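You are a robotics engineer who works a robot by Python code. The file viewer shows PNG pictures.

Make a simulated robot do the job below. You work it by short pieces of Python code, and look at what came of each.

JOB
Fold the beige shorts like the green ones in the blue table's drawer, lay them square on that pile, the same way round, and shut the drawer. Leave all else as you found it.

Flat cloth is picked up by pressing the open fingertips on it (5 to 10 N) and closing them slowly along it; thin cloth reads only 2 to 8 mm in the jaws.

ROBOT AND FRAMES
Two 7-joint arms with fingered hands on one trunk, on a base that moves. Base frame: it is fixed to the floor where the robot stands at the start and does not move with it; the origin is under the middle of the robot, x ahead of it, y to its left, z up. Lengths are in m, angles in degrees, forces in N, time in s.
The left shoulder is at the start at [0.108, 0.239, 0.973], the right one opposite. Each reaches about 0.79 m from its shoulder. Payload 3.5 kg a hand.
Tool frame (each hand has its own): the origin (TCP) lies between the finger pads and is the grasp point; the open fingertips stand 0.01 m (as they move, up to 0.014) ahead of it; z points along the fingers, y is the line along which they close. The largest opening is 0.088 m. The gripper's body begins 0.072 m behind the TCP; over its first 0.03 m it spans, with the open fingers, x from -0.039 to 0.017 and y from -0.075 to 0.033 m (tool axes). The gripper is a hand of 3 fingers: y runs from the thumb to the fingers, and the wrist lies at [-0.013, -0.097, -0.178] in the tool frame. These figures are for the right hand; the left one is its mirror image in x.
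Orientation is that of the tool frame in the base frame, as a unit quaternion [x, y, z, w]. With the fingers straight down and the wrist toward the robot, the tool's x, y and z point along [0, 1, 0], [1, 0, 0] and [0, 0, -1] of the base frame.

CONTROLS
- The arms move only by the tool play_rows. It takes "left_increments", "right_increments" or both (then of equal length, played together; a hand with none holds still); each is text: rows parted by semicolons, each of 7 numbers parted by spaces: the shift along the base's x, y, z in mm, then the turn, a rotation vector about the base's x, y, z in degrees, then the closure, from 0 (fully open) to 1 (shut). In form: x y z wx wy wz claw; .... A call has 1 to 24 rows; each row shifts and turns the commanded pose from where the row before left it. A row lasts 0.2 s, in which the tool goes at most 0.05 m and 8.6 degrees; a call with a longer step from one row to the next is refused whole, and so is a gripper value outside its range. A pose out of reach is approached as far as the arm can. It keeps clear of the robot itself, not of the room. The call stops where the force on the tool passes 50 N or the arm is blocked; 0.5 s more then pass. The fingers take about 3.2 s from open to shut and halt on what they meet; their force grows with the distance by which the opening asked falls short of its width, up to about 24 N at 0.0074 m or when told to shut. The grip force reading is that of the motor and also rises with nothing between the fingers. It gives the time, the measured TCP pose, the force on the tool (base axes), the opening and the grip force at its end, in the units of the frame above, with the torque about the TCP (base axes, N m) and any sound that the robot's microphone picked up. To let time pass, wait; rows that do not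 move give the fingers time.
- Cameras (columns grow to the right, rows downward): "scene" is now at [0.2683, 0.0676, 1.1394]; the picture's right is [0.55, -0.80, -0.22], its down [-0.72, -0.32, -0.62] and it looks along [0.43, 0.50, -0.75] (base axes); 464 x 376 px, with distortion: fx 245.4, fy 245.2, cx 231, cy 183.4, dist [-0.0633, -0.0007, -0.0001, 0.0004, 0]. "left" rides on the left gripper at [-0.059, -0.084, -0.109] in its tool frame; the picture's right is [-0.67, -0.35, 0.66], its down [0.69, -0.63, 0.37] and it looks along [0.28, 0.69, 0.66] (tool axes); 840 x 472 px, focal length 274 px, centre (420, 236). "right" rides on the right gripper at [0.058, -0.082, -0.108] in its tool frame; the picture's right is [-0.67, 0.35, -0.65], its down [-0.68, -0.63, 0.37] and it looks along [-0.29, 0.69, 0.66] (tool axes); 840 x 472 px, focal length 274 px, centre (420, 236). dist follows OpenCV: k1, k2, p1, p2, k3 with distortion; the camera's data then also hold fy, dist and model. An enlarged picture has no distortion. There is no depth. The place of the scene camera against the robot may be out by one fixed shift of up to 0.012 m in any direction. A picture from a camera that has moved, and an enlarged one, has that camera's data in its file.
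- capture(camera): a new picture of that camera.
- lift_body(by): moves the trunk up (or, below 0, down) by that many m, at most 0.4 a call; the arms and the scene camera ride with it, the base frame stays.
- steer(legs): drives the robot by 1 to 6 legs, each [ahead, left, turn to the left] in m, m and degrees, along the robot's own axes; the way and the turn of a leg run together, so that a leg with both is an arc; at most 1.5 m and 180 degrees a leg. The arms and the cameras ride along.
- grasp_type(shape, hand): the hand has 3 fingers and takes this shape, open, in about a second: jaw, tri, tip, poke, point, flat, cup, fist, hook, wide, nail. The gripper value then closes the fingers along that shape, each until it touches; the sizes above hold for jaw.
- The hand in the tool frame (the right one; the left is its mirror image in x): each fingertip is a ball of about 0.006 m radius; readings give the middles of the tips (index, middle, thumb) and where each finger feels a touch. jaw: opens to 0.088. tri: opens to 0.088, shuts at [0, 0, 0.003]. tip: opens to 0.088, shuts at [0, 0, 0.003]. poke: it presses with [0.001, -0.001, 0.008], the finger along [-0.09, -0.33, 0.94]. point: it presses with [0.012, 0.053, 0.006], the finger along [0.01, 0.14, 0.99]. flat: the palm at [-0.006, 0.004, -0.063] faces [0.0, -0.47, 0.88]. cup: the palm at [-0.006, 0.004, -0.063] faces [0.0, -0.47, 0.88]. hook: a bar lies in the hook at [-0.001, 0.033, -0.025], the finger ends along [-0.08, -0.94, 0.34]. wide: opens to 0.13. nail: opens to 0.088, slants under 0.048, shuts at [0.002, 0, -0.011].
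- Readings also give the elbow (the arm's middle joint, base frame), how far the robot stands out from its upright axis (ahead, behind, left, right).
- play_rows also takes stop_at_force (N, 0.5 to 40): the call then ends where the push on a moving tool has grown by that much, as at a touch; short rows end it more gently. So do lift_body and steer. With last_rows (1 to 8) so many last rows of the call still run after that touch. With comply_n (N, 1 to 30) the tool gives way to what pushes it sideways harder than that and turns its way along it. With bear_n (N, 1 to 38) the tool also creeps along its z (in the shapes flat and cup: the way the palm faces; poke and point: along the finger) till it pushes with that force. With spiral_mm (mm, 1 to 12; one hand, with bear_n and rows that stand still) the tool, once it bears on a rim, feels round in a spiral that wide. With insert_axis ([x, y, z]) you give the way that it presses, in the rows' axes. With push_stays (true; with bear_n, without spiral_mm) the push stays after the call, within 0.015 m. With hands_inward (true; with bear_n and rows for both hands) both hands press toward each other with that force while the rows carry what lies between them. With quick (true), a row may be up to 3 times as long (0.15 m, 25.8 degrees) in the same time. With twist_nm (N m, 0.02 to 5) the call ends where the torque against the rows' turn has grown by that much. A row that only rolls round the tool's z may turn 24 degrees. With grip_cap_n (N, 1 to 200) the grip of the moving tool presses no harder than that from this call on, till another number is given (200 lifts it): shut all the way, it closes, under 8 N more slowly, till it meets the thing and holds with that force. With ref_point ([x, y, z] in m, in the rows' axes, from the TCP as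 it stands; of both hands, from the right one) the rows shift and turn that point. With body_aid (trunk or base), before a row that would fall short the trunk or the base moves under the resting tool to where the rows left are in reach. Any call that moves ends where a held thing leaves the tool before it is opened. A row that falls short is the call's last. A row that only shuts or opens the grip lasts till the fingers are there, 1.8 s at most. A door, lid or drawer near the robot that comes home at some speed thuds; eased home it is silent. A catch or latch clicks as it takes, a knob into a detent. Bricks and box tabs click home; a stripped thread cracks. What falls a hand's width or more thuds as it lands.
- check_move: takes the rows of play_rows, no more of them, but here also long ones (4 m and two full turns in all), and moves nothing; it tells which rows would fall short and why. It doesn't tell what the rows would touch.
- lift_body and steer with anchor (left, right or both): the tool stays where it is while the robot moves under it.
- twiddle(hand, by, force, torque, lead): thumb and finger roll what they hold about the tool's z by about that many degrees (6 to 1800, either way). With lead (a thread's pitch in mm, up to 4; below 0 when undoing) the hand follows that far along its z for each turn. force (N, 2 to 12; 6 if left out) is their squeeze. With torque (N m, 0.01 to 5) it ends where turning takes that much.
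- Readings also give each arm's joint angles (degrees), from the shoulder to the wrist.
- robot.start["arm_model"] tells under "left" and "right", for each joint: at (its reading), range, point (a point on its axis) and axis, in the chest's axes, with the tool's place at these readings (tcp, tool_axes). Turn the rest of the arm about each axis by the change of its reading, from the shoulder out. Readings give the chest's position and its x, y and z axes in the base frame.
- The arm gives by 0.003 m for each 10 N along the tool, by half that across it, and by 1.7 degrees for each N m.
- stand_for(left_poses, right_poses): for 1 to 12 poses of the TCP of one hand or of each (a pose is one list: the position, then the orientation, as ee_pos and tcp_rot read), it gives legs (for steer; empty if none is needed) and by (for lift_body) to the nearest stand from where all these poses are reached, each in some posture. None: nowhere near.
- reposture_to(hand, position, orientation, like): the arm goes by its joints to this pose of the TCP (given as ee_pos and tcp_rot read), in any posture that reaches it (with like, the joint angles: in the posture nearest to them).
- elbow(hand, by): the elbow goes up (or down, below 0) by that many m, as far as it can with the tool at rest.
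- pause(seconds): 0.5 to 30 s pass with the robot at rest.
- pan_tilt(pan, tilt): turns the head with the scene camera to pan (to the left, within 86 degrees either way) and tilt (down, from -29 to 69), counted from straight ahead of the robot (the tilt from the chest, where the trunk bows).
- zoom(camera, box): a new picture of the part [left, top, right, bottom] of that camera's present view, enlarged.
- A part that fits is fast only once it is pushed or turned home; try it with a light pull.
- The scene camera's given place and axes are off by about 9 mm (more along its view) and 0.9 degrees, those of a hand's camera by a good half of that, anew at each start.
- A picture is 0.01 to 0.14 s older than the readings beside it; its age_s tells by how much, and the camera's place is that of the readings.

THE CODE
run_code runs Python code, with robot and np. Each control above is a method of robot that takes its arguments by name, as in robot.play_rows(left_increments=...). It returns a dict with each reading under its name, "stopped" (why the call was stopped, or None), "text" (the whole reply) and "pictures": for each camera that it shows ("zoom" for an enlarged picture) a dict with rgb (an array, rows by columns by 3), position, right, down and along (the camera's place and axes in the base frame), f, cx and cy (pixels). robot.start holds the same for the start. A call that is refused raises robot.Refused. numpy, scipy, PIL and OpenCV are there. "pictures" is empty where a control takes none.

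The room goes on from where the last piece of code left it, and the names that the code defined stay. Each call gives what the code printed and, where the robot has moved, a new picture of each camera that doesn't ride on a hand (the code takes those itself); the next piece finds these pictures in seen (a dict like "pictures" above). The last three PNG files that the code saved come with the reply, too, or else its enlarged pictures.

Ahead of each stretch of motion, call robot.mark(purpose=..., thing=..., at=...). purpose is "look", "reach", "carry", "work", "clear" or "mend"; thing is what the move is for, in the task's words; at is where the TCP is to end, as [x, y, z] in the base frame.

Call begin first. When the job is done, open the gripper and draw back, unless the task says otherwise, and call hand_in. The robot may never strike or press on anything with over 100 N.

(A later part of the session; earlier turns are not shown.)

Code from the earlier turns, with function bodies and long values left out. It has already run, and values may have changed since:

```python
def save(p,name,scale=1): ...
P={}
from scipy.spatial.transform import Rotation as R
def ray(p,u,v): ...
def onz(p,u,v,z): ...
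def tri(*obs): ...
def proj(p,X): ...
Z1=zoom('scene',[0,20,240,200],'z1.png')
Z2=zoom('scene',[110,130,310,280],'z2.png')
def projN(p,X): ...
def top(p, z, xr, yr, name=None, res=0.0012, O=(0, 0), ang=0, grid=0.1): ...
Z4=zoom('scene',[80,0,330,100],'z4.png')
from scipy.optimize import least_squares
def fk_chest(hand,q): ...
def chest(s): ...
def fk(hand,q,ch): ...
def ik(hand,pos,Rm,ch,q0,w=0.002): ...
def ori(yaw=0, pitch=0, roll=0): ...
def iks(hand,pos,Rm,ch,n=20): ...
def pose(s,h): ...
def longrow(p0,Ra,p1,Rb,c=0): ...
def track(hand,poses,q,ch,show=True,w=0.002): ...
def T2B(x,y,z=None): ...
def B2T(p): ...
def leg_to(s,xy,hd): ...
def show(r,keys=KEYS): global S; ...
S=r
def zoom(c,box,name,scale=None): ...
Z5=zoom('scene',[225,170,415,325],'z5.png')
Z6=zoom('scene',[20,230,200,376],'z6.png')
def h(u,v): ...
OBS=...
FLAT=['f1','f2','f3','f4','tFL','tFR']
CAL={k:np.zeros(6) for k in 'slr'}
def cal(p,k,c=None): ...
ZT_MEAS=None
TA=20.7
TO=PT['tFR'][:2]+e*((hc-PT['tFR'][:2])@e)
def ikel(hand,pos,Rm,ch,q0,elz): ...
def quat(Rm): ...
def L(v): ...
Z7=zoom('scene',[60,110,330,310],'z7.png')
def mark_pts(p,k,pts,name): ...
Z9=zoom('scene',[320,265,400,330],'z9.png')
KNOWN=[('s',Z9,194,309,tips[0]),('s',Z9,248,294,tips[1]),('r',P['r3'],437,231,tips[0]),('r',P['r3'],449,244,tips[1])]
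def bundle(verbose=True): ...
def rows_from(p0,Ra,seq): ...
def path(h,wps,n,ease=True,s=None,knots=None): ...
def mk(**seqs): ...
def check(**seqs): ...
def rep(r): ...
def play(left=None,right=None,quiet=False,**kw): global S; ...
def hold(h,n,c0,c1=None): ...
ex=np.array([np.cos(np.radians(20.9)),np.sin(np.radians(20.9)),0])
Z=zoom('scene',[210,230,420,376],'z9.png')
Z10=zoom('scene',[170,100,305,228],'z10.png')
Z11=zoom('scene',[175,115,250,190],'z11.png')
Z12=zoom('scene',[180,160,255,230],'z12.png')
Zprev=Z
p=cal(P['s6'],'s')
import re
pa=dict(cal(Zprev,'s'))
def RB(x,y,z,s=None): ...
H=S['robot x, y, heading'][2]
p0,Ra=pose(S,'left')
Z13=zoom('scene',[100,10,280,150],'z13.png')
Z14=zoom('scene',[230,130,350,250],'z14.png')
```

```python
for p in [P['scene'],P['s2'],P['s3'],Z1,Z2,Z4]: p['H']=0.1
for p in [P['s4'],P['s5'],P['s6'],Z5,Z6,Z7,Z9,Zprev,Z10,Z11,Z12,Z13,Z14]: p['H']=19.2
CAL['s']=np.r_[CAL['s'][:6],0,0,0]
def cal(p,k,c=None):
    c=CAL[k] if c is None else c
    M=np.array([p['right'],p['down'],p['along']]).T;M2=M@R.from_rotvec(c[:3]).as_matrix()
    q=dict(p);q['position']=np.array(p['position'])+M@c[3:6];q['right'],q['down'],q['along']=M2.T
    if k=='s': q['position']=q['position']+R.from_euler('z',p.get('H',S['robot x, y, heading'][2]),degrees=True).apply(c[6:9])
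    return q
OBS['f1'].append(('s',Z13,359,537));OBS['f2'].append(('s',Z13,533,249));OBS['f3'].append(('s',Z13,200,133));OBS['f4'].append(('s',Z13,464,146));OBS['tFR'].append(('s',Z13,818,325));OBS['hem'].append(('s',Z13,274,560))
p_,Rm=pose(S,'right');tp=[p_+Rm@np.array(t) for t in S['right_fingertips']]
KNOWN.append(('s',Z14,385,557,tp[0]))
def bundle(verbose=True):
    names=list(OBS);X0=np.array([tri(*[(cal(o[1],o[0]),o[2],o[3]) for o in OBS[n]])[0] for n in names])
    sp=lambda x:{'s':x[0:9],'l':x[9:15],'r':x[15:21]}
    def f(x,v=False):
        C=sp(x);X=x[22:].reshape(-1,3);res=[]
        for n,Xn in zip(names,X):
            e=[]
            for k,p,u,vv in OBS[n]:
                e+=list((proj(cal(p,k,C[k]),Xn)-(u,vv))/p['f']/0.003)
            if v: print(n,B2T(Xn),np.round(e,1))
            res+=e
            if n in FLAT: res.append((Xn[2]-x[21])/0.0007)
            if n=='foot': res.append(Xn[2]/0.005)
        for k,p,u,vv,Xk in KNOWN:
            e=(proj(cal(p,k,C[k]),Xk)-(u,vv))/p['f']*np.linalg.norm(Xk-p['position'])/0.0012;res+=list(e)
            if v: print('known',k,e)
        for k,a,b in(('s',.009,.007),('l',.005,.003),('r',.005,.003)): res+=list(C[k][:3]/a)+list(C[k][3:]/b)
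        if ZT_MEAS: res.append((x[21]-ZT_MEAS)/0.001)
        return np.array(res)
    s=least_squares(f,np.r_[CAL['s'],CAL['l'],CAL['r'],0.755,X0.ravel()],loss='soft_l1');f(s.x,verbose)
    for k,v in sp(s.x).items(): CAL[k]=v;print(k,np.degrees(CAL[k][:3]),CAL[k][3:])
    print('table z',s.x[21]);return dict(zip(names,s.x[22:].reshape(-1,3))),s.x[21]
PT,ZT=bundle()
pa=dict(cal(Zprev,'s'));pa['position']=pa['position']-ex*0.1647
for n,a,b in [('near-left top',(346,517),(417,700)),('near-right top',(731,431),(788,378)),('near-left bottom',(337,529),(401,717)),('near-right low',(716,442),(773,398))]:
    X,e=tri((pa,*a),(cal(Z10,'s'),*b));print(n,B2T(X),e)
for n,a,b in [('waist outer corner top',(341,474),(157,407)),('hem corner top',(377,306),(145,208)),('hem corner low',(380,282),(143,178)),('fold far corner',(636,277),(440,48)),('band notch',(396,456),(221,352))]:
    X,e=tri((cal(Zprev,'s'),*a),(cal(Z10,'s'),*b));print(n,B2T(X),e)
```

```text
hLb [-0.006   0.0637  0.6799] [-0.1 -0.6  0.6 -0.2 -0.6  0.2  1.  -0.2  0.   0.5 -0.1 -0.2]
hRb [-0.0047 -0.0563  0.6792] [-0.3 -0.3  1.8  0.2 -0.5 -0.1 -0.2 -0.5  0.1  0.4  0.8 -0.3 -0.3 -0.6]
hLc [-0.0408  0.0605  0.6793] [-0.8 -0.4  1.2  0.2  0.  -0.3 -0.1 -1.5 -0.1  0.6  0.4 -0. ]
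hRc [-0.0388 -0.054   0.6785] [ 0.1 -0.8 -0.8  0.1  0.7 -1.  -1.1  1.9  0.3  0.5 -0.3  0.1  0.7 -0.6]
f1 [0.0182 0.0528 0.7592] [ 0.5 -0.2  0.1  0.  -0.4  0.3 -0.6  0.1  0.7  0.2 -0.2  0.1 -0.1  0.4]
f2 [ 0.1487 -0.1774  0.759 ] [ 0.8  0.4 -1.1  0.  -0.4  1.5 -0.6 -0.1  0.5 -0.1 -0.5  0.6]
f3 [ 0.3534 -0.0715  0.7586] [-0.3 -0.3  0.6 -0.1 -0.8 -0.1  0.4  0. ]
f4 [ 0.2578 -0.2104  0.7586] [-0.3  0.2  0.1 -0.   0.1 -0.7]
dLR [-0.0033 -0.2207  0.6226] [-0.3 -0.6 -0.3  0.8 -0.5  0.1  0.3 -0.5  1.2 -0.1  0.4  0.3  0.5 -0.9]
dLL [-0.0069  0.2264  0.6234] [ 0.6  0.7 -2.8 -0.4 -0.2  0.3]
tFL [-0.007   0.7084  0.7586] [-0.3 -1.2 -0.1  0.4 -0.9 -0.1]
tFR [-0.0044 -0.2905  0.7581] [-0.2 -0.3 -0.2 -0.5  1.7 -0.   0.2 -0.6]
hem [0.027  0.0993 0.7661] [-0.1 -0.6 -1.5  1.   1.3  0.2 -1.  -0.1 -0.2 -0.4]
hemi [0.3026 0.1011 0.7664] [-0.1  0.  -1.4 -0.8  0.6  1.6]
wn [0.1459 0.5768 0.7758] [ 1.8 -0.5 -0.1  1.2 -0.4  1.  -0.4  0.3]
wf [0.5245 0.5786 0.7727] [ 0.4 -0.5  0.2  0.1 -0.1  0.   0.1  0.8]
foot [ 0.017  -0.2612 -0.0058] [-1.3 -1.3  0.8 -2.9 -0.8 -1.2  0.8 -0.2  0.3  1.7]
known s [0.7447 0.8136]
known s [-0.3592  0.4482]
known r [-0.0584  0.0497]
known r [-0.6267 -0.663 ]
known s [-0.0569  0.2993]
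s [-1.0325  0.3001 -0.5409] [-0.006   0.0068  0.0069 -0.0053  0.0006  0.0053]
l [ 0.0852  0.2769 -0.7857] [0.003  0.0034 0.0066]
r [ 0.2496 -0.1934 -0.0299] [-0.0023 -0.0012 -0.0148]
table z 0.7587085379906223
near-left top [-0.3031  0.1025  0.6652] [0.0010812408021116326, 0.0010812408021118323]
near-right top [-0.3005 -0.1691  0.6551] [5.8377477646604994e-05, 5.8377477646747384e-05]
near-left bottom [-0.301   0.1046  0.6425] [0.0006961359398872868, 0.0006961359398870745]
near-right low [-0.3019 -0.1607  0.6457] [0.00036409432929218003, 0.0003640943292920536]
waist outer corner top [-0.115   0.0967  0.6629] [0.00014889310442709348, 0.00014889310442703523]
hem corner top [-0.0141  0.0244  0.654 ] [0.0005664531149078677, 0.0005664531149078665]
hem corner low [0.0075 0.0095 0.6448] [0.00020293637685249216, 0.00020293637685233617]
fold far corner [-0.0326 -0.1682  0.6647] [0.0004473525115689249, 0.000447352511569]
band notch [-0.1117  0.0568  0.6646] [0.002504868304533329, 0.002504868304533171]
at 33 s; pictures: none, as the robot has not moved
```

```python
robot.mark(purpose="work",thing="drawer",at=L(T2B(-0.43,0.002,0.673)))
legs=[[0.0,0.095,0.0],[0.045,0.0,1.6]]
r=robot.steer(legs=legs,anchor='right');rep(r)
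if not r['stopped']:
    p_,Rm=pose(S,'right')
    seq=[(p_-ex*s,Rm,1.0) for s in np.cumsum([5]*10)/1000]
    t=check(right=seq)
```

```text
stopped : None
t : 36.8
left_force : [0.2, -0.3, -1.3]
left_gripper_width : 0.0876
left_grasp_force : 0.1
left_joint angles : [-48.2, 74.0, 50.6, 132.0, 89.5, -61.4, 38.6]
right_force : [5.6, 1.3, -1.0]
right_gripper_width : 0.0002
right_grasp_force : 24.0
right_touch : [[0.0053, 0.0044, -0.0051], [-0.0106, 0.0033, -0.0029], [0.0008, -0.005, -0.0044]]
right_joint angles : [-49.2, 21.7, 10.0, 80.6, -22.2, 77.1, 6.7]
left T [-0.1536  0.8939  0.9131] elbow [-0.5327  0.9658  1.107 ]
right T [-0.3964  0.0013  0.6725] elbow [-0.6766  0.1126  0.959 ]
robot [-0.4855  0.4413] 20.7 trunk [-0.193, 0.262]
every row is in reach
right fingertips at the last pose, as now bent (base frame): [[0.057, 0.329, 0.673], [0.061, 0.313, 0.673], [0.051, 0.321, 0.667]]
at 37 s; pictures: scene
```

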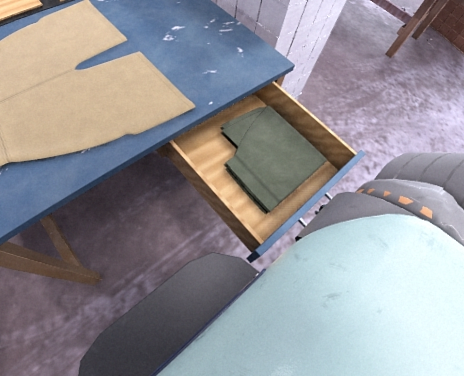

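```python
p_,Rm=pose(S,'right')
seq=[(p_-ex*s,Rm,1.0) for s in np.cumsum([3]*4+[4]*7)/1000]
r=play(right=seq,comply_n=8,stop_at_force=11)
Z15=zoom('scene',[200,80,370,240],'z15.png');Z15['H']=S['robot x, y, heading'][2]
```

```text
stopped : stopped in row 8 (right hand): the force on the tool changed by as much as was asked; the commanded pose now lies on the row's line, as far along as the tool got
t : 38.7
left_force : [1.8, -1.0, -0.4]
left_gripper_width : 0.0876
left_grasp_force : 0.1
left_joint angles : [-48.2, 74.0, 50.6, 132.1, 89.5, -61.4, 38.6]
right_force : [7.0, 2.5, -1.4]
right_gripper_width : 0.0005
right_grasp_force : 24.1
right_touch : [[0.0047, 0.006, -0.0056], [-0.0111, 0.0042, -0.004], [0.0011, -0.0034, -0.0062]]
right_joint angles : [-49.7, 21.7, 9.7, 78.6, -23.1, 80.3, 5.3]
right joints allow a turn about the tool's z of : [90.0, -190.0]
stopped in row 8 (right hand) : the force on the tool changed by as much as was asked; the commanded pose now lies on the row's line, as far along as the tool got
left T [-0.1552  0.8934  0.9138] elbow [-0.5327  0.9658  1.107 ]
right T [-0.4117  0.0012  0.6714] elbow [-0.6785  0.1133  0.961 ]
robot [-0.4859  0.4413] 20.7 trunk [-0.193, 0.262]
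at 39 s; pictures: scene, z15.png
```

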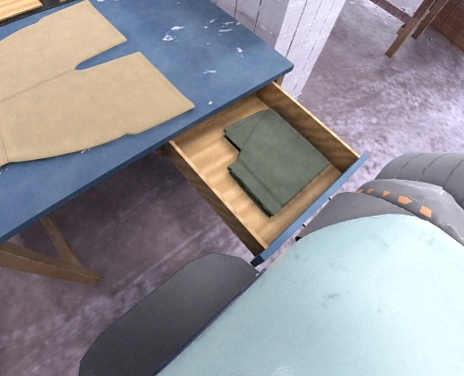

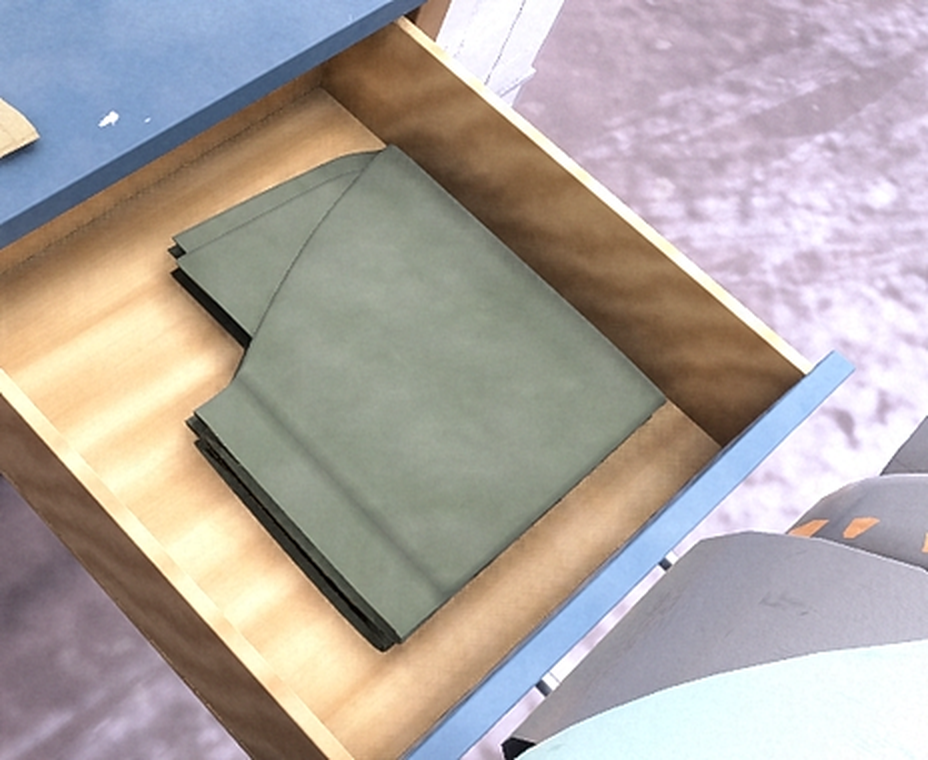

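```python
a=top(cal(Z7,'s'),0.766,(-0.05,0.72),(-0.05,0.75),'t1.png',res=0.001,O=TO,ang=TA,grid=0.05)
a=top(cal(Z15,'s'),0.663,(-0.42,0.06),(-0.28,0.28),'t2.png',res=0.0006,O=TO,ang=TA,grid=0.05)
ch=chest(S)
Rv=ori(TA,0)
print('right');track('right',[(T2B(x,0.13,z),Rv) for x,z in [(0.05,0.80),(0.05,0.77),(-0.05,0.85),(-0.14,0.89),(-0.08,0.97),(-0.02,1.02)]],np.array([48,57,-60,100,18,-57,96.]),ch)
print('left');track('left',[(T2B(x,0.55,z),Rv) for x,z in [(0.165,0.81),(0.165,0.77),(0.05,0.81),(-0.06,0.84),(-0.02,0.90)]],np.array(S['left_joint angles']),ch)
R50=pose(S,'right')[1]
seq=path('right',[(T2B(-0.44,0.001,0.70),R50,0.6),(T2B(-0.43,0.0,0.775),ori(TA,48),0.6),(T2B(-0.28,0.02,0.81),ori(TA,35),0.55),(T2B(0.05,0.13,0.81),Rv,0.5)],24)
t=check(right=seq)
```

```text
right
[0.474 0.619 0.8  ] [ 55.  75. -63. 107.  59. -59.  78.] e 0.000 a 0.0 elbow [0.2513 0.3362 1.0674]
[0.474 0.619 0.77 ] [ 53.  72. -63. 104.  54. -56.  78.] e 0.000 a 0.0 elbow [0.2511 0.3412 1.0494]
[0.38  0.584 0.85 ] [ 51.  93. -60. 133.  58. -63.  91.] e 0.000 a 0.0 elbow [0.2031 0.2854 1.1316]
[0.296 0.552 0.89 ] [-64. 110.  54. 142.  60. -55.  92.] e 0.010 a 2.5 elbow [0.1389 0.2644 1.2013]
[0.352 0.573 0.97 ] [-55. 111.  65. 135.  85. -65.  82.] e 0.000 a 0.0 elbow [0.147  0.2735 1.2131]
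[0.408 0.594 1.02 ] [-51. 120.  69. 120.  99. -66.  73.] e 0.000 a 0.0 elbow [0.1747 0.3039 1.2327]
left
[0.433 1.053 0.81 ] [ 55.  15. -21.  74.  39. -92.  59.] e 0.000 a 0.0 elbow [0.0617 1.0747 0.921 ]
[0.433 1.053 0.77 ] [ 54.  15. -24.  69.  35. -84.  58.] e 0.000 a 0.0 elbow [0.0555 1.0724 0.9134]
[0.325 1.012 0.81 ] [  37.   12.  -19.  105.   39. -113.   68.] e 0.000 a 0.0 elbow [-0.0157  1.0524  0.8528]
[0.222 0.973 0.84 ] [  22.    1.  -20.  130.   39. -135.   71.] e 0.000 a 0.0 elbow [-0.0755  0.987   0.8174]
[0.26  0.987 0.9  ] [  35.   -9.   -8.  126.   44. -149.   69.] e 0.000 a 0.0 elbow [-0.005   0.952   0.8462]
every row is in reach
right fingertips at the last pose, as now bent (base frame): [[0.475, 0.625, 0.806], [0.478, 0.609, 0.809], [0.468, 0.617, 0.81]]
at 39 s; pictures: scene, t1.png, t2.png
```

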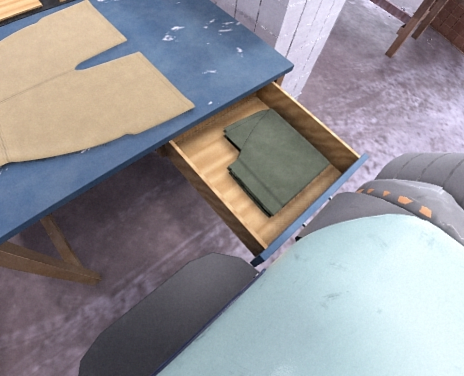

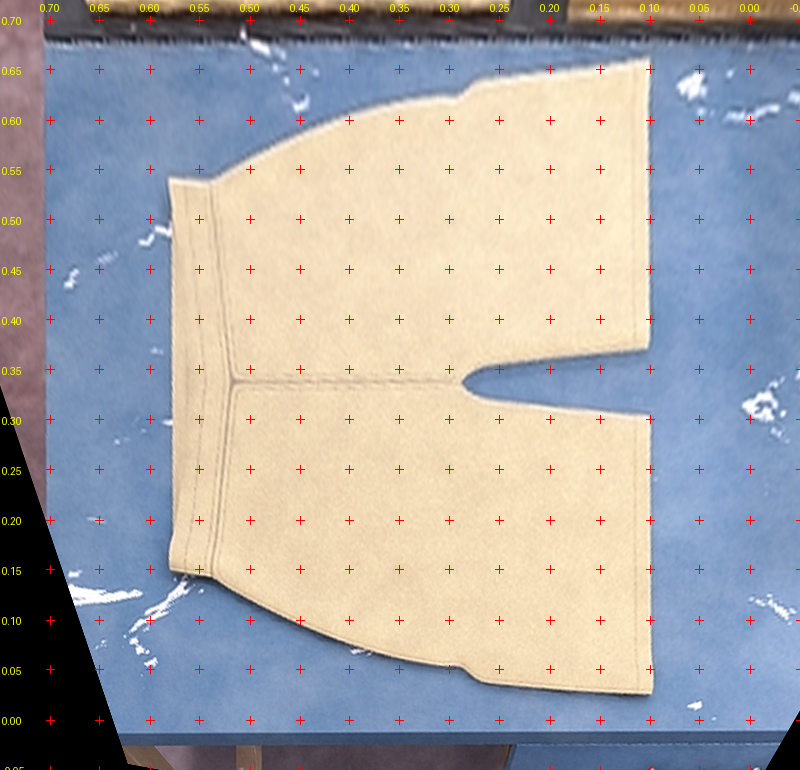

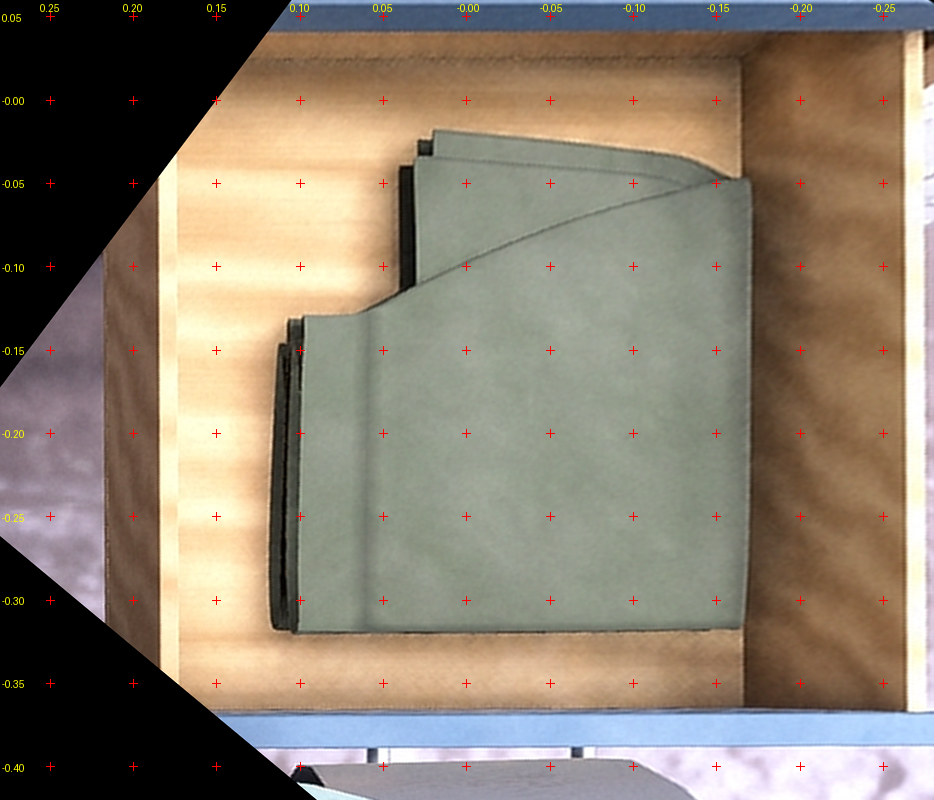

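```python
robot.mark(purpose="clear",thing="drawer handle",at=L(T2B(-0.44,0.001,0.70)))
r=play(right=hold('right',1,0.6),quiet=True);print(r['right_gripper_width'],r['right_force'])
robot.mark(purpose="reach",thing="near edge of the beige shorts",at=L(T2B(0.047,0.13,0.80)))
R50=pose(S,'right')[1]
sr=path('right',[(T2B(-0.442,0.001,0.698),R50,0.6),(T2B(-0.435,0.0,0.775),ori(TA,48),0.6),(T2B(-0.28,0.02,0.815),ori(TA,35),0.55),(T2B(0.047,0.13,0.80),Rv,0.45)],24)
sl=path('left',[(T2B(0.165,0.548,0.80),Rv,0.45)],24)
t=check(left=sl,right=sr)
if t.startswith('every'):
    r=play(left=sl,right=sr)
    r=robot.pan_tilt(pan=-10,tilt=35);S=r
    def snap(name='s.png'):
        p=robot.capture(camera='scene')['pictures']['scene'];p['H']=S['robot x, y, heading'][2];save(p,name,2);return p
    P['s7']=snap()
    P['r7']=robot.capture(camera='right')['pictures']['right'];save(P['r7'],'r.png')
    P['l7']=robot.capture(camera='left')['pictures']['left'];save(P['l7'],'l.png')
```

```text
0.0338 [1.6, -0.4, -1.0]
left hand would fall short: row 14, 15, 16, 17, 18, 19, 20, 21, 22, 23, 24 (row 14: joint 1, 2 at its end (1 is at the shoulder); short by 0.014 m and 0.0 degrees; another posture of the arm reaches the last pose; with body_aid the robot looks for a place from which the rows are in reach)
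left fingertips at the last pose, as now bent (base frame): [[0.482, 1.063, 0.799], [0.478, 1.077, 0.798], [0.387, 1.033, 0.8]]
right fingertips at the last pose, as now bent (base frame): [[0.489, 0.63, 0.796], [0.494, 0.616, 0.797], [0.447, 0.608, 0.798]]
at 41 s; pictures: scene
```

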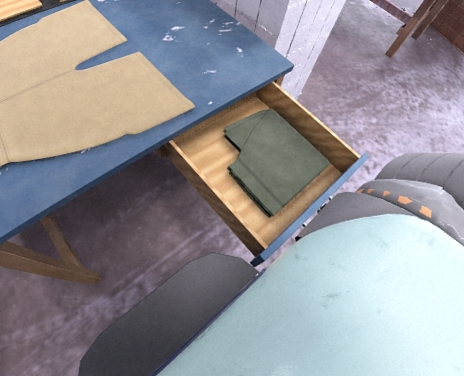

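```python
for wp in [[(T2B(-0.12,0.72,0.80),Rv,0.2)],[(T2B(-0.15,0.80,0.79),ori(TA,30),0.2),(T2B(-0.02,0.6,0.80),ori(TA,30),0.3)],[(T2B(-0.14,0.85,0.80),ori(TA,45),0.2),(T2B(0.05,0.62,0.82),ori(TA,45),0.3)]]:
    sl=path('left',wp+[(T2B(0.165,0.548,0.80),Rv,0.45)],24)
    print(robot.check_move(**mk(left=sl))['text'][:200])
qa=np.array(S['left_joint angles'])
for elz in [0.95,1.0]:
    qb,e=ikel('left',T2B(0.165,0.548,0.80),Rv,ch,np.array([55,15,-21,74,39,-92,59.]),elz);print(qb,e)
    for t in np.linspace(0,1,9):
        p_,_,pts=fk('left',qa+(qb-qa)*t,ch);print('  ',B2T(p_),B2T(pts[3]))
```

```text
every row is in reach
left fingertips at the last pose, as now bent (base frame): [[0.481, 1.063, 0.799], [0.477, 1.077, 0.798], [0.387, 1.033, 0.8]]
every row is in reach
left fingertips at the last pose, as now bent (base frame): [[0.481, 1.063, 0.799], [0.477, 1.077, 0.798], [0.387, 1.033, 0.8]]
every row is in reach
left fingertips at the last pose, as now bent (base frame): [[0.481, 1.063, 0.8], [0.477, 1.076, 0.799], [0.387, 1.033, 0.801]]
[ 60.1357  24.4905 -37.6254  72.8382  47.9555 -85.3791  68.7131] 1.8793659129484636e-13
   [-0.1586  0.8916  0.9162] [-0.537   0.9644  1.1069]
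   [-0.1361  0.9254  0.8874] [-0.5288  0.9604  1.0508]
   [-0.1064  0.9332  0.8454] [-0.5022  0.9509  0.9954]
   [-0.0653  0.9114  0.8   ] [-0.4584  0.9344  0.947 ]
   [-0.0147  0.8615  0.7624] [-0.4011  0.9098  0.9115]
   [0.039  0.79   0.7414] [-0.3358  0.8769  0.893 ]
   [0.0889 0.7071 0.7409] [-0.2691  0.8358  0.8937]
   [0.1309 0.6236 0.7608] [-0.2078  0.788   0.9135]
   [0.165 0.548 0.8  ] [-0.1582  0.7353  0.95  ]
[ 69.3874  33.3219 -57.8442  73.3032  57.655  -76.8666  78.423 ] 7.447602459741819e-16
   [-0.1586  0.8916  0.9162] [-0.537   0.9644  1.1069]
   [-0.1327  0.9095  0.8808] [-0.5222  0.9626  1.0515]
   [-0.0977  0.9009  0.8367] [-0.4891  0.9555  0.9989]
   [-0.0532  0.8647  0.794 ] [-0.4397  0.9414  0.9556]
   [-0.0039  0.8054  0.762 ] [-0.3782  0.9194  0.927 ]
   [0.0438 0.7327 0.7457] [-0.3106  0.8893  0.9167]
   [0.0863 0.659  0.7463] [-0.2436  0.8517  0.9264]
   [0.125  0.5953 0.7634] [-0.1839  0.808   0.9551]
   [0.165 0.548 0.8  ] [-0.1375  0.7601  1.    ]
at 41 s; pictures: scene
```

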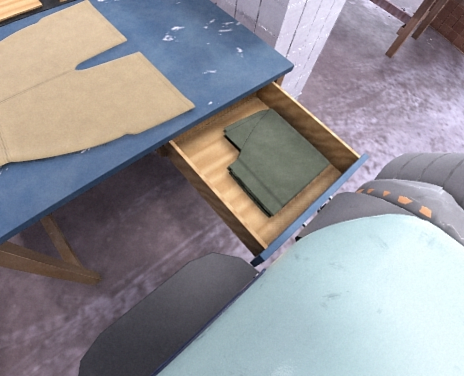

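```python
sr=path('right',[(T2B(-0.442,0.001,0.698),R50,0.6),(T2B(-0.435,0.0,0.775),ori(TA,48),0.6),(T2B(-0.28,0.02,0.815),ori(TA,35),0.55),(T2B(0.047,0.13,0.80),Rv,0.45)],24)
sl=path('left',[(T2B(-0.14,0.80,0.81),ori(TA,25),0.15),(T2B(-0.01,0.61,0.815),ori(TA,22),0.3),(T2B(0.165,0.548,0.80),Rv,0.45)],24)
t=check(left=sl,right=sr)
def snap(name='s.png'):
    p=robot.capture(camera='scene')['pictures']['scene'];p['H']=S['robot x, y, heading'][2];save(p,name,2);return p
def hs(c):
    p=robot.capture(camera=c)['pictures'][c];save(p,c[0]+'.png');return p
if t.startswith('every'):
    r=play(left=sl,right=sr)
    r=robot.pan_tilt(pan=-10,tilt=35);S=r
    P['s7']=snap();P['r7']=hs('right');P['l7']=hs('left')
```

```text
every row is in reach
left fingertips at the last pose, as now bent (base frame): [[0.481, 1.063, 0.799], [0.477, 1.077, 0.798], [0.387, 1.033, 0.8]]
right fingertips at the last pose, as now bent (base frame): [[0.489, 0.63, 0.796], [0.494, 0.616, 0.797], [0.447, 0.608, 0.798]]
stopped : None
t : 47.2
left_force : [-0.4, -0.9, -2.0]
left_gripper_width : 0.0483
left_grasp_force : 0.1
left_joint angles : [53.8, 13.5, -19.5, 74.9, 36.4, -92.4, 58.7]
right_force : [-0.6, 0.7, 0.5]
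right_gripper_width : 0.0465
right_grasp_force : 0.1
right_joint angles : [37.2, 67.7, -37.4, 109.4, 60.3, -70.9, 70.2]
left joints allow a turn about the tool's z of : [80.0, -70.0]
right joints allow a turn about the tool's z of : [70.0, -270.0]
left T [0.1657 0.5477 0.8009] elbow [-0.1778  0.697   0.912 ]
right T [0.0455 0.1292 0.7999] elbow [-0.285  -0.0535  1.008 ]
robot [-0.4857  0.4413] 20.7 trunk [-0.193, 0.262]
at 49 s; pictures: scene, s.png, r.png, l.png
```

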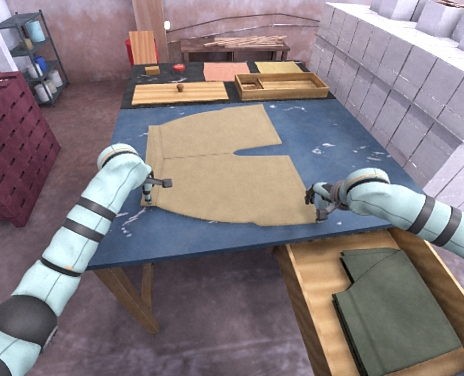

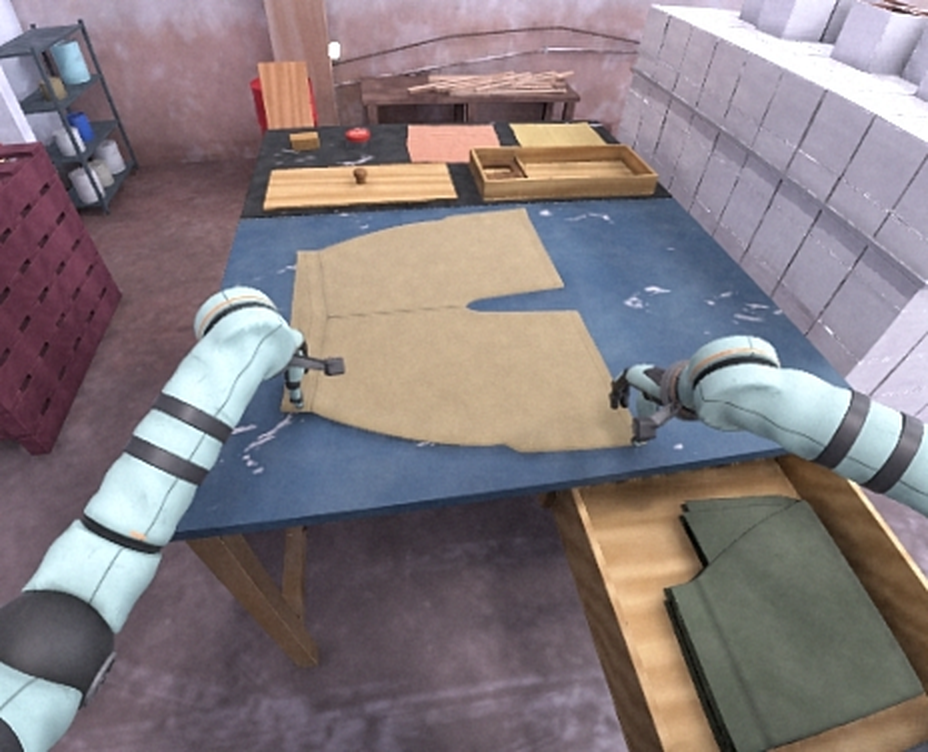

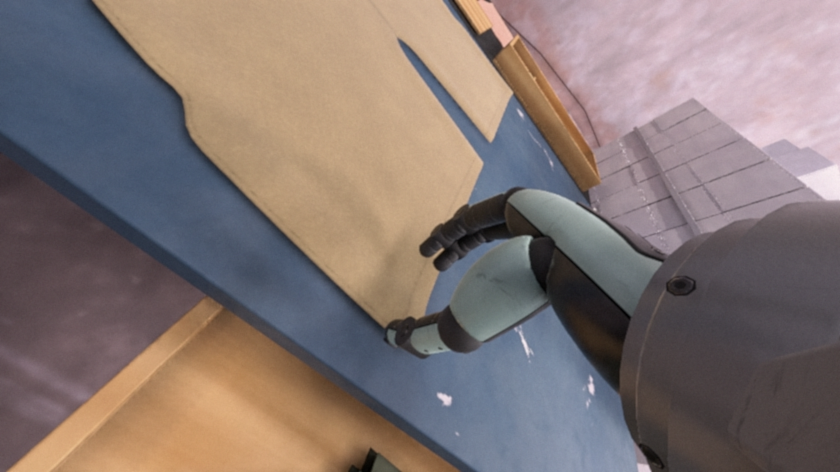

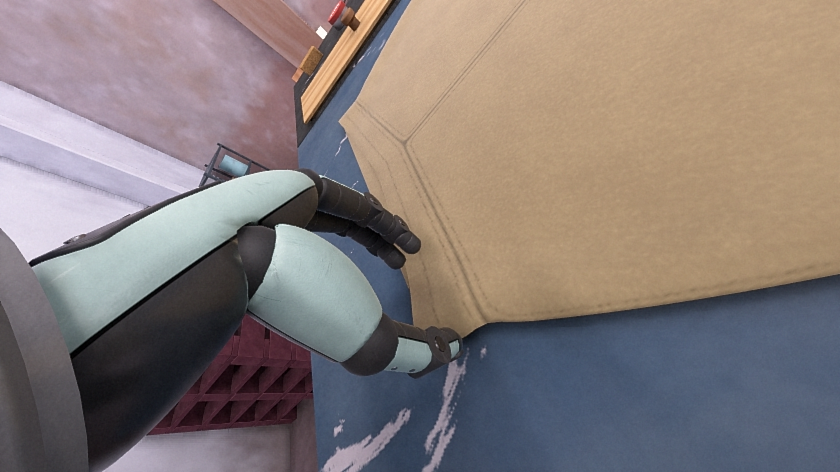

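```python
def tips(h,s=None):
    s=s or S;p,Rm=pose(s,h);return np.array([B2T(p+Rm@np.array(t)) for t in s[h+'_fingertips']])
print(tips('left'));print(tips('right'))
a=top(cal(P['r7'],'r'),0.764,(-0.03,0.2),(0.05,0.35),'t1.png',res=0.0004,O=TO,ang=TA,grid=0.05)
a=top(cal(P['l7'],'l'),0.766,(0.05,0.3),(0.38,0.68),'t2.png',res=0.0004,O=TO,ang=TA,grid=0.05)
sr=path('right',[(T2B(0.047,0.13,0.77),Rv,1),(T2B(0.02,0.13,0.84),Rv,1),(T2B(-0.15,0.13,0.87),Rv,1),(T2B(-0.06,0.13,1.0),Rv,1)],24)
sl=path('left',[(T2B(0.165,0.548,0.77),Rv,1),(T2B(0.13,0.548,0.81),Rv,1),(T2B(-0.06,0.548,0.83),Rv,1),(T2B(-0.02,0.548,0.89),Rv,1)],24)
t=check(left=sl,right=sr)
```

```text
[[0.1962 0.5427 0.798 ]
 [0.1954 0.5568 0.7977]
 [0.1345 0.5478 0.7984]]
[[0.0742 0.1341 0.797 ]
 [0.076  0.1206 0.7969]
 [0.0162 0.1294 0.7972]]
right hand would fall short: row 13, 14, 15 (row 13: joint 4 at its end (1 is at the shoulder); short by 0.021 m and 0.0 degrees; another posture of the arm reaches the last pose; with body_aid the robot looks for a place from which the rows are in reach)
left fingertips at the last pose, as now bent (base frame): [[0.29, 0.991, 0.888], [0.285, 1.004, 0.888], [0.231, 0.974, 0.889]]
right fingertips at the last pose, as now bent (base frame): [[0.395, 0.595, 0.998], [0.401, 0.583, 0.998], [0.342, 0.57, 0.999]]
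at 49 s; pictures: scene, t1.png, t2.png
```

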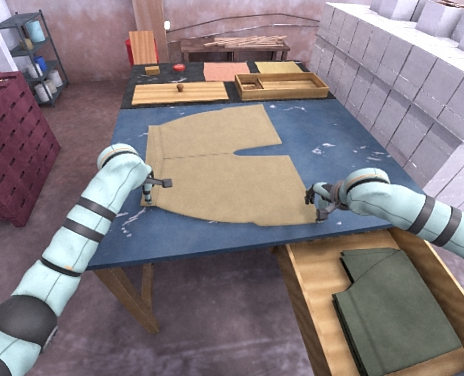

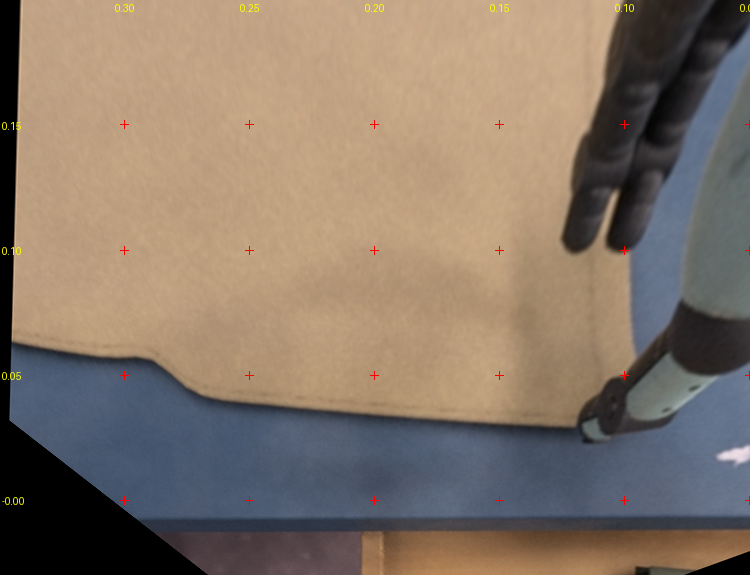

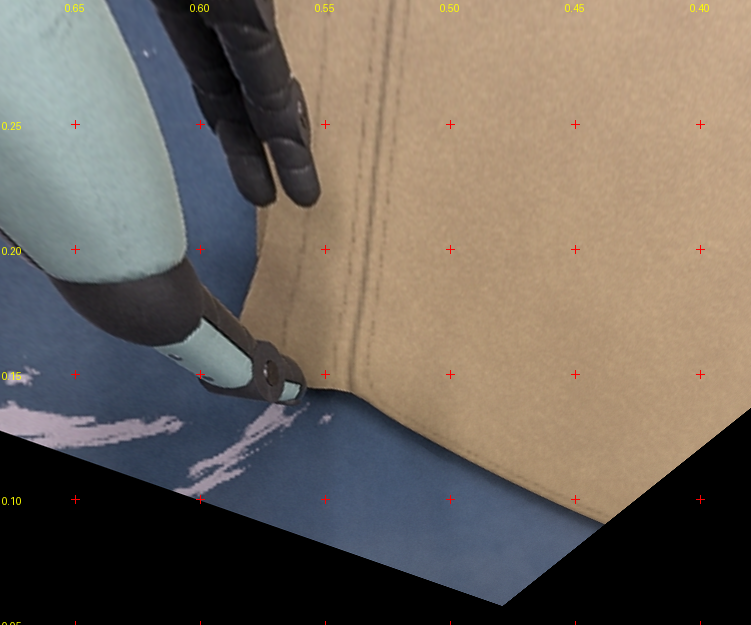

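```python
sr=path('right',[(T2B(0.047,0.128,0.775),Rv,0.45)],4)
sl=path('left',[(T2B(0.163,0.549,0.775),Rv,0.45)],4)
r=play(left=sl,right=sr,quiet=True);print(r['left_force'],r['right_force'])
robot.mark(purpose="work",thing="pinch the near edge of the beige shorts",at=L(T2B(0.047,0.128,0.767)))
def pinch_seq(h,c0,n0=6,n1=14,n2=2): return hold(h,n0,c0)+hold(h,n1,c0,1.0)+hold(h,n2,1.0)
r=play(left=pinch_seq('left',0.45),right=pinch_seq('right',0.45),bear_n=6)
print(tips('left'));print(tips('right'))
Zr=zoom('right',[300,170,540,380],'zr.png');Zl=zoom('left',[300,170,540,380],'zl.png')
```

```text
[-1.4, 0.4, -1.1] [1.0, 0.1, 1.2]
stopped : None
t : 57.1
left_force : [0.8, -2.5, 7.0]
left_mean force : [-0.02, -0.04, 5.58]
left_gripper_width : 0.006
left_grasp_force : 23.9
left_joint angles : [51.8, 13.7, -21.2, 72.5, 33.8, -85.6, 56.8]
right_force : [2.5, 2.3, 7.7]
right_mean force : [2.33, 1.01, 5.29]
right_gripper_width : 0.0046
right_grasp_force : 23.5
right_joint angles : [35.7, 64.6, -38.6, 105.6, 56.4, -67.3, 68.1]
left joints allow a turn about the tool's z of : [80.0, -70.0]
right joints allow a turn about the tool's z of : [80.0, -270.0]
left T [0.163  0.5496 0.7716] elbow [-0.1853  0.6999  0.904 ]
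right T [0.0467 0.1292 0.771 ] elbow [-0.2854 -0.0459  0.991 ]
robot [-0.4858  0.4413] 20.7 trunk [-0.193, 0.262]
[[0.171  0.5435 0.7689]
 [0.1704 0.5584 0.7708]
 [0.1576 0.5465 0.771 ]]
[[0.0544 0.1362 0.7682]
 [0.0528 0.1201 0.7671]
 [0.0447 0.1311 0.7711]]
at 57 s; pictures: scene, zr.png, zl.png
```

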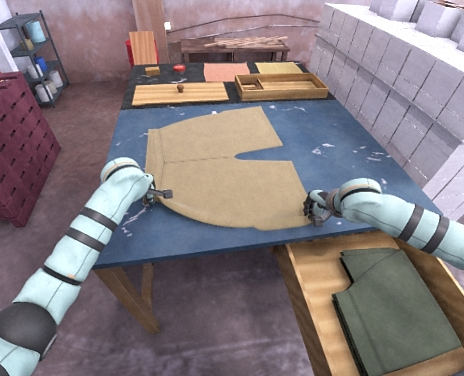

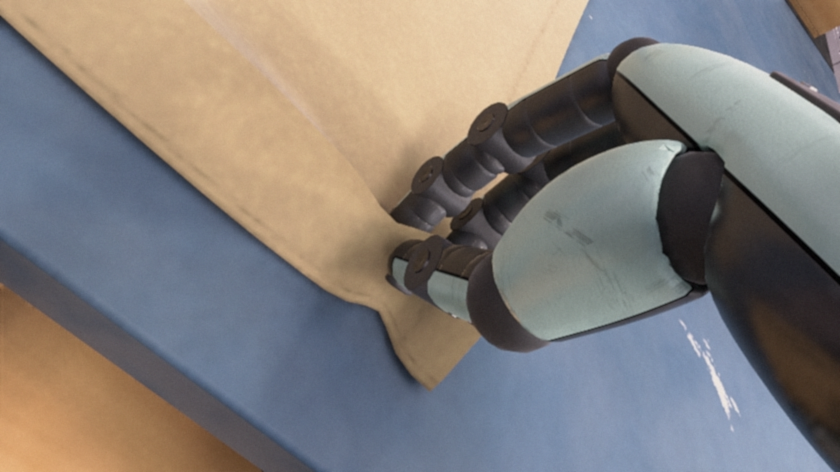

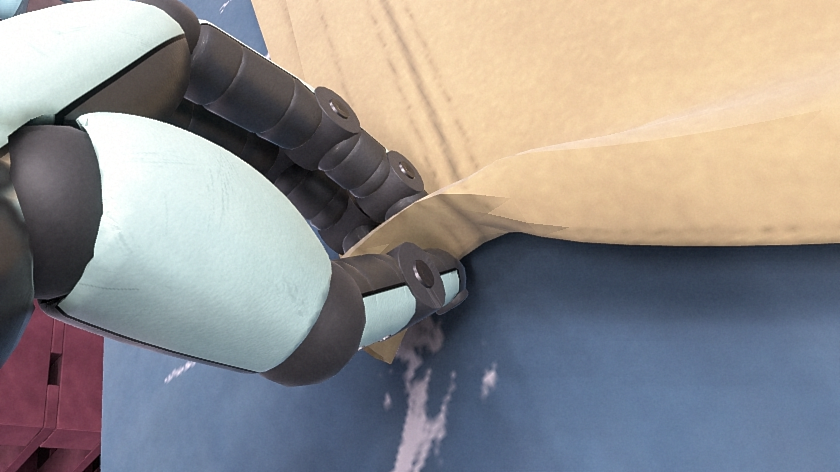

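```python
robot.mark(purpose="work",thing="fold the beige shorts lengthwise",at=L(T2B(-0.15,0.128,0.82)))
sr=path('right',[(T2B(0.04,0.128,0.795),Rv,1),(T2B(-0.05,0.128,0.815),ori(TA,18),1),(T2B(-0.15,0.128,0.82),ori(TA,38),1)],20,knots=[0.15,0.57,1])
sl=path('left',[(T2B(0.157,0.55,0.792),Rv,1),(T2B(0.068,0.55,0.803),ori(TA,12),1),(T2B(-0.032,0.55,0.805),ori(TA,25),1)],20,knots=[0.15,0.57,1])
t=check(left=sl,right=sr)
if t.startswith('every'):
    r=play(left=sl,right=sr)
    P['s8']=snap();Z=zoom('scene',[100,100,360,300],'z.png')
    a=top(cal(Z,'s'),0.764,(-0.2,0.6),(-0.05,0.75),'t1.png',res=0.001,O=TO,ang=TA,grid=0.05)
```

```text
every row is in reach
left fingertips at the last pose, as now bent (base frame): [[0.257, 0.981, 0.802], [0.251, 0.993, 0.804], [0.244, 0.98, 0.799]]
right fingertips at the last pose, as now bent (base frame): [[0.292, 0.555, 0.819], [0.296, 0.539, 0.818], [0.285, 0.547, 0.815]]
stopped : None
t : 61.8
left_force : [-0.6, -2.5, -2.8]
left_gripper_width : 0.0037
left_grasp_force : 24.2
left_joint angles : [14.2, 20.6, -36.8, 128.1, 0.2, -87.9, 72.6]
right_force : [2.9, 0.8, -0.5]
right_gripper_width : 0.0016
right_grasp_force : 24.1
right_joint angles : [-32.3, 59.7, -13.3, 141.2, -39.9, -45.0, 106.1]
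left joints allow a turn about the tool's z of : [360.0, -40.0]
right joints allow a turn about the tool's z of : [20.0, -140.0]
left T [-0.0326  0.5491  0.8017] elbow [-0.3697  0.7662  0.82  ]
right T [-0.1501  0.127   0.8158] elbow [-0.5535 -0.0483  0.993 ]
robot [-0.4857  0.4413] 20.7 trunk [-0.193, 0.262]
at 62 s; pictures: scene, s.png, z.png, t1.png
```

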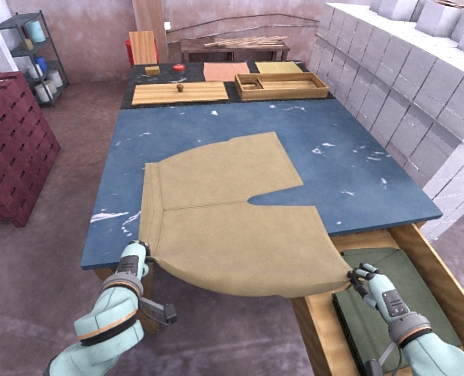

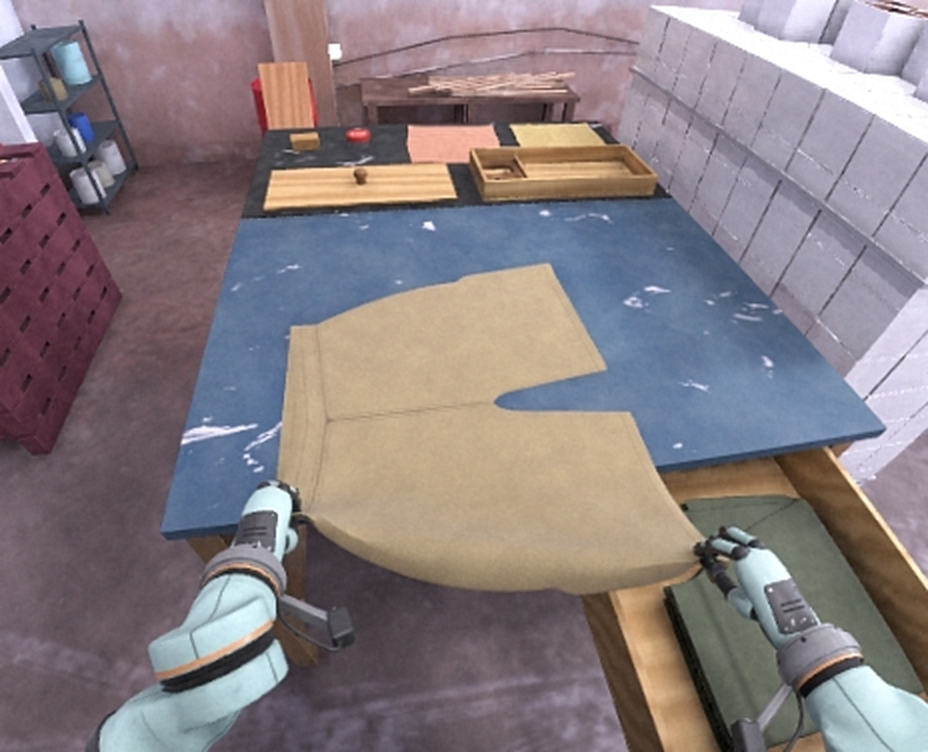

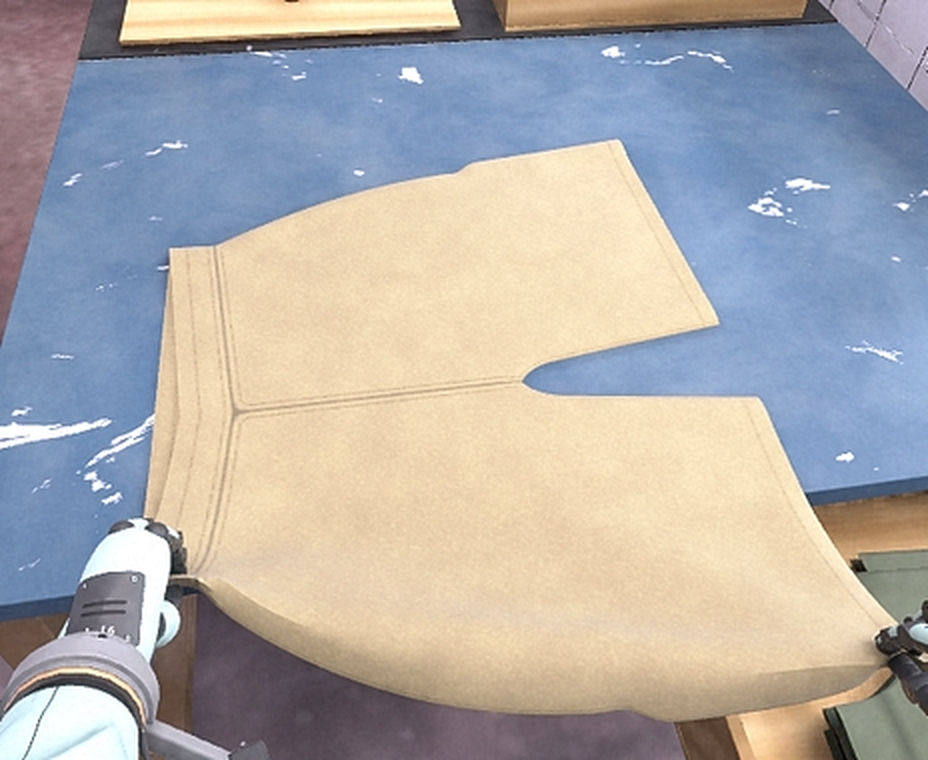

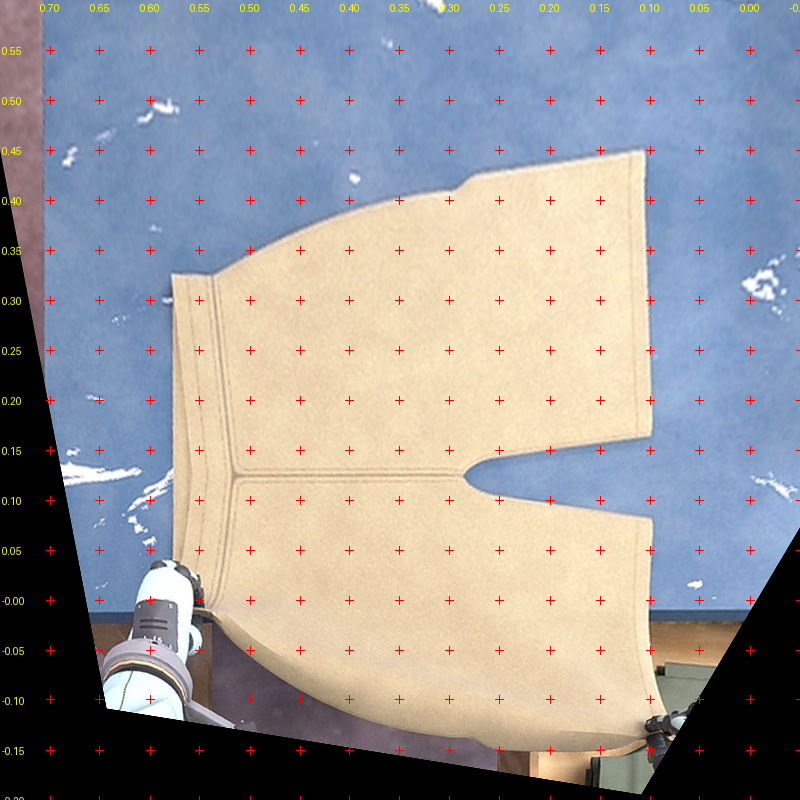

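```python
Zr=zoom('right',[250,120,580,400],'zr.png');Zl=zoom('left',[260,130,590,410],'zl.png')
Z=zoom('scene',[320,235,400,305],'z.png')
print(S['right_fingertips'],S['left_fingertips'])
```

```text
[[0.0054, 0.0073, 0.0027], [-0.0103, 0.0055, 0.0015], [0.0014, -0.0021, 0.0014]] [[-0.0057, 0.0094, 0.003], [0.0102, 0.0079, 0.0019], [-0.0023, -0.004, 0.0015]]
at 62 s; pictures: zr.png, zl.png, z.png
```

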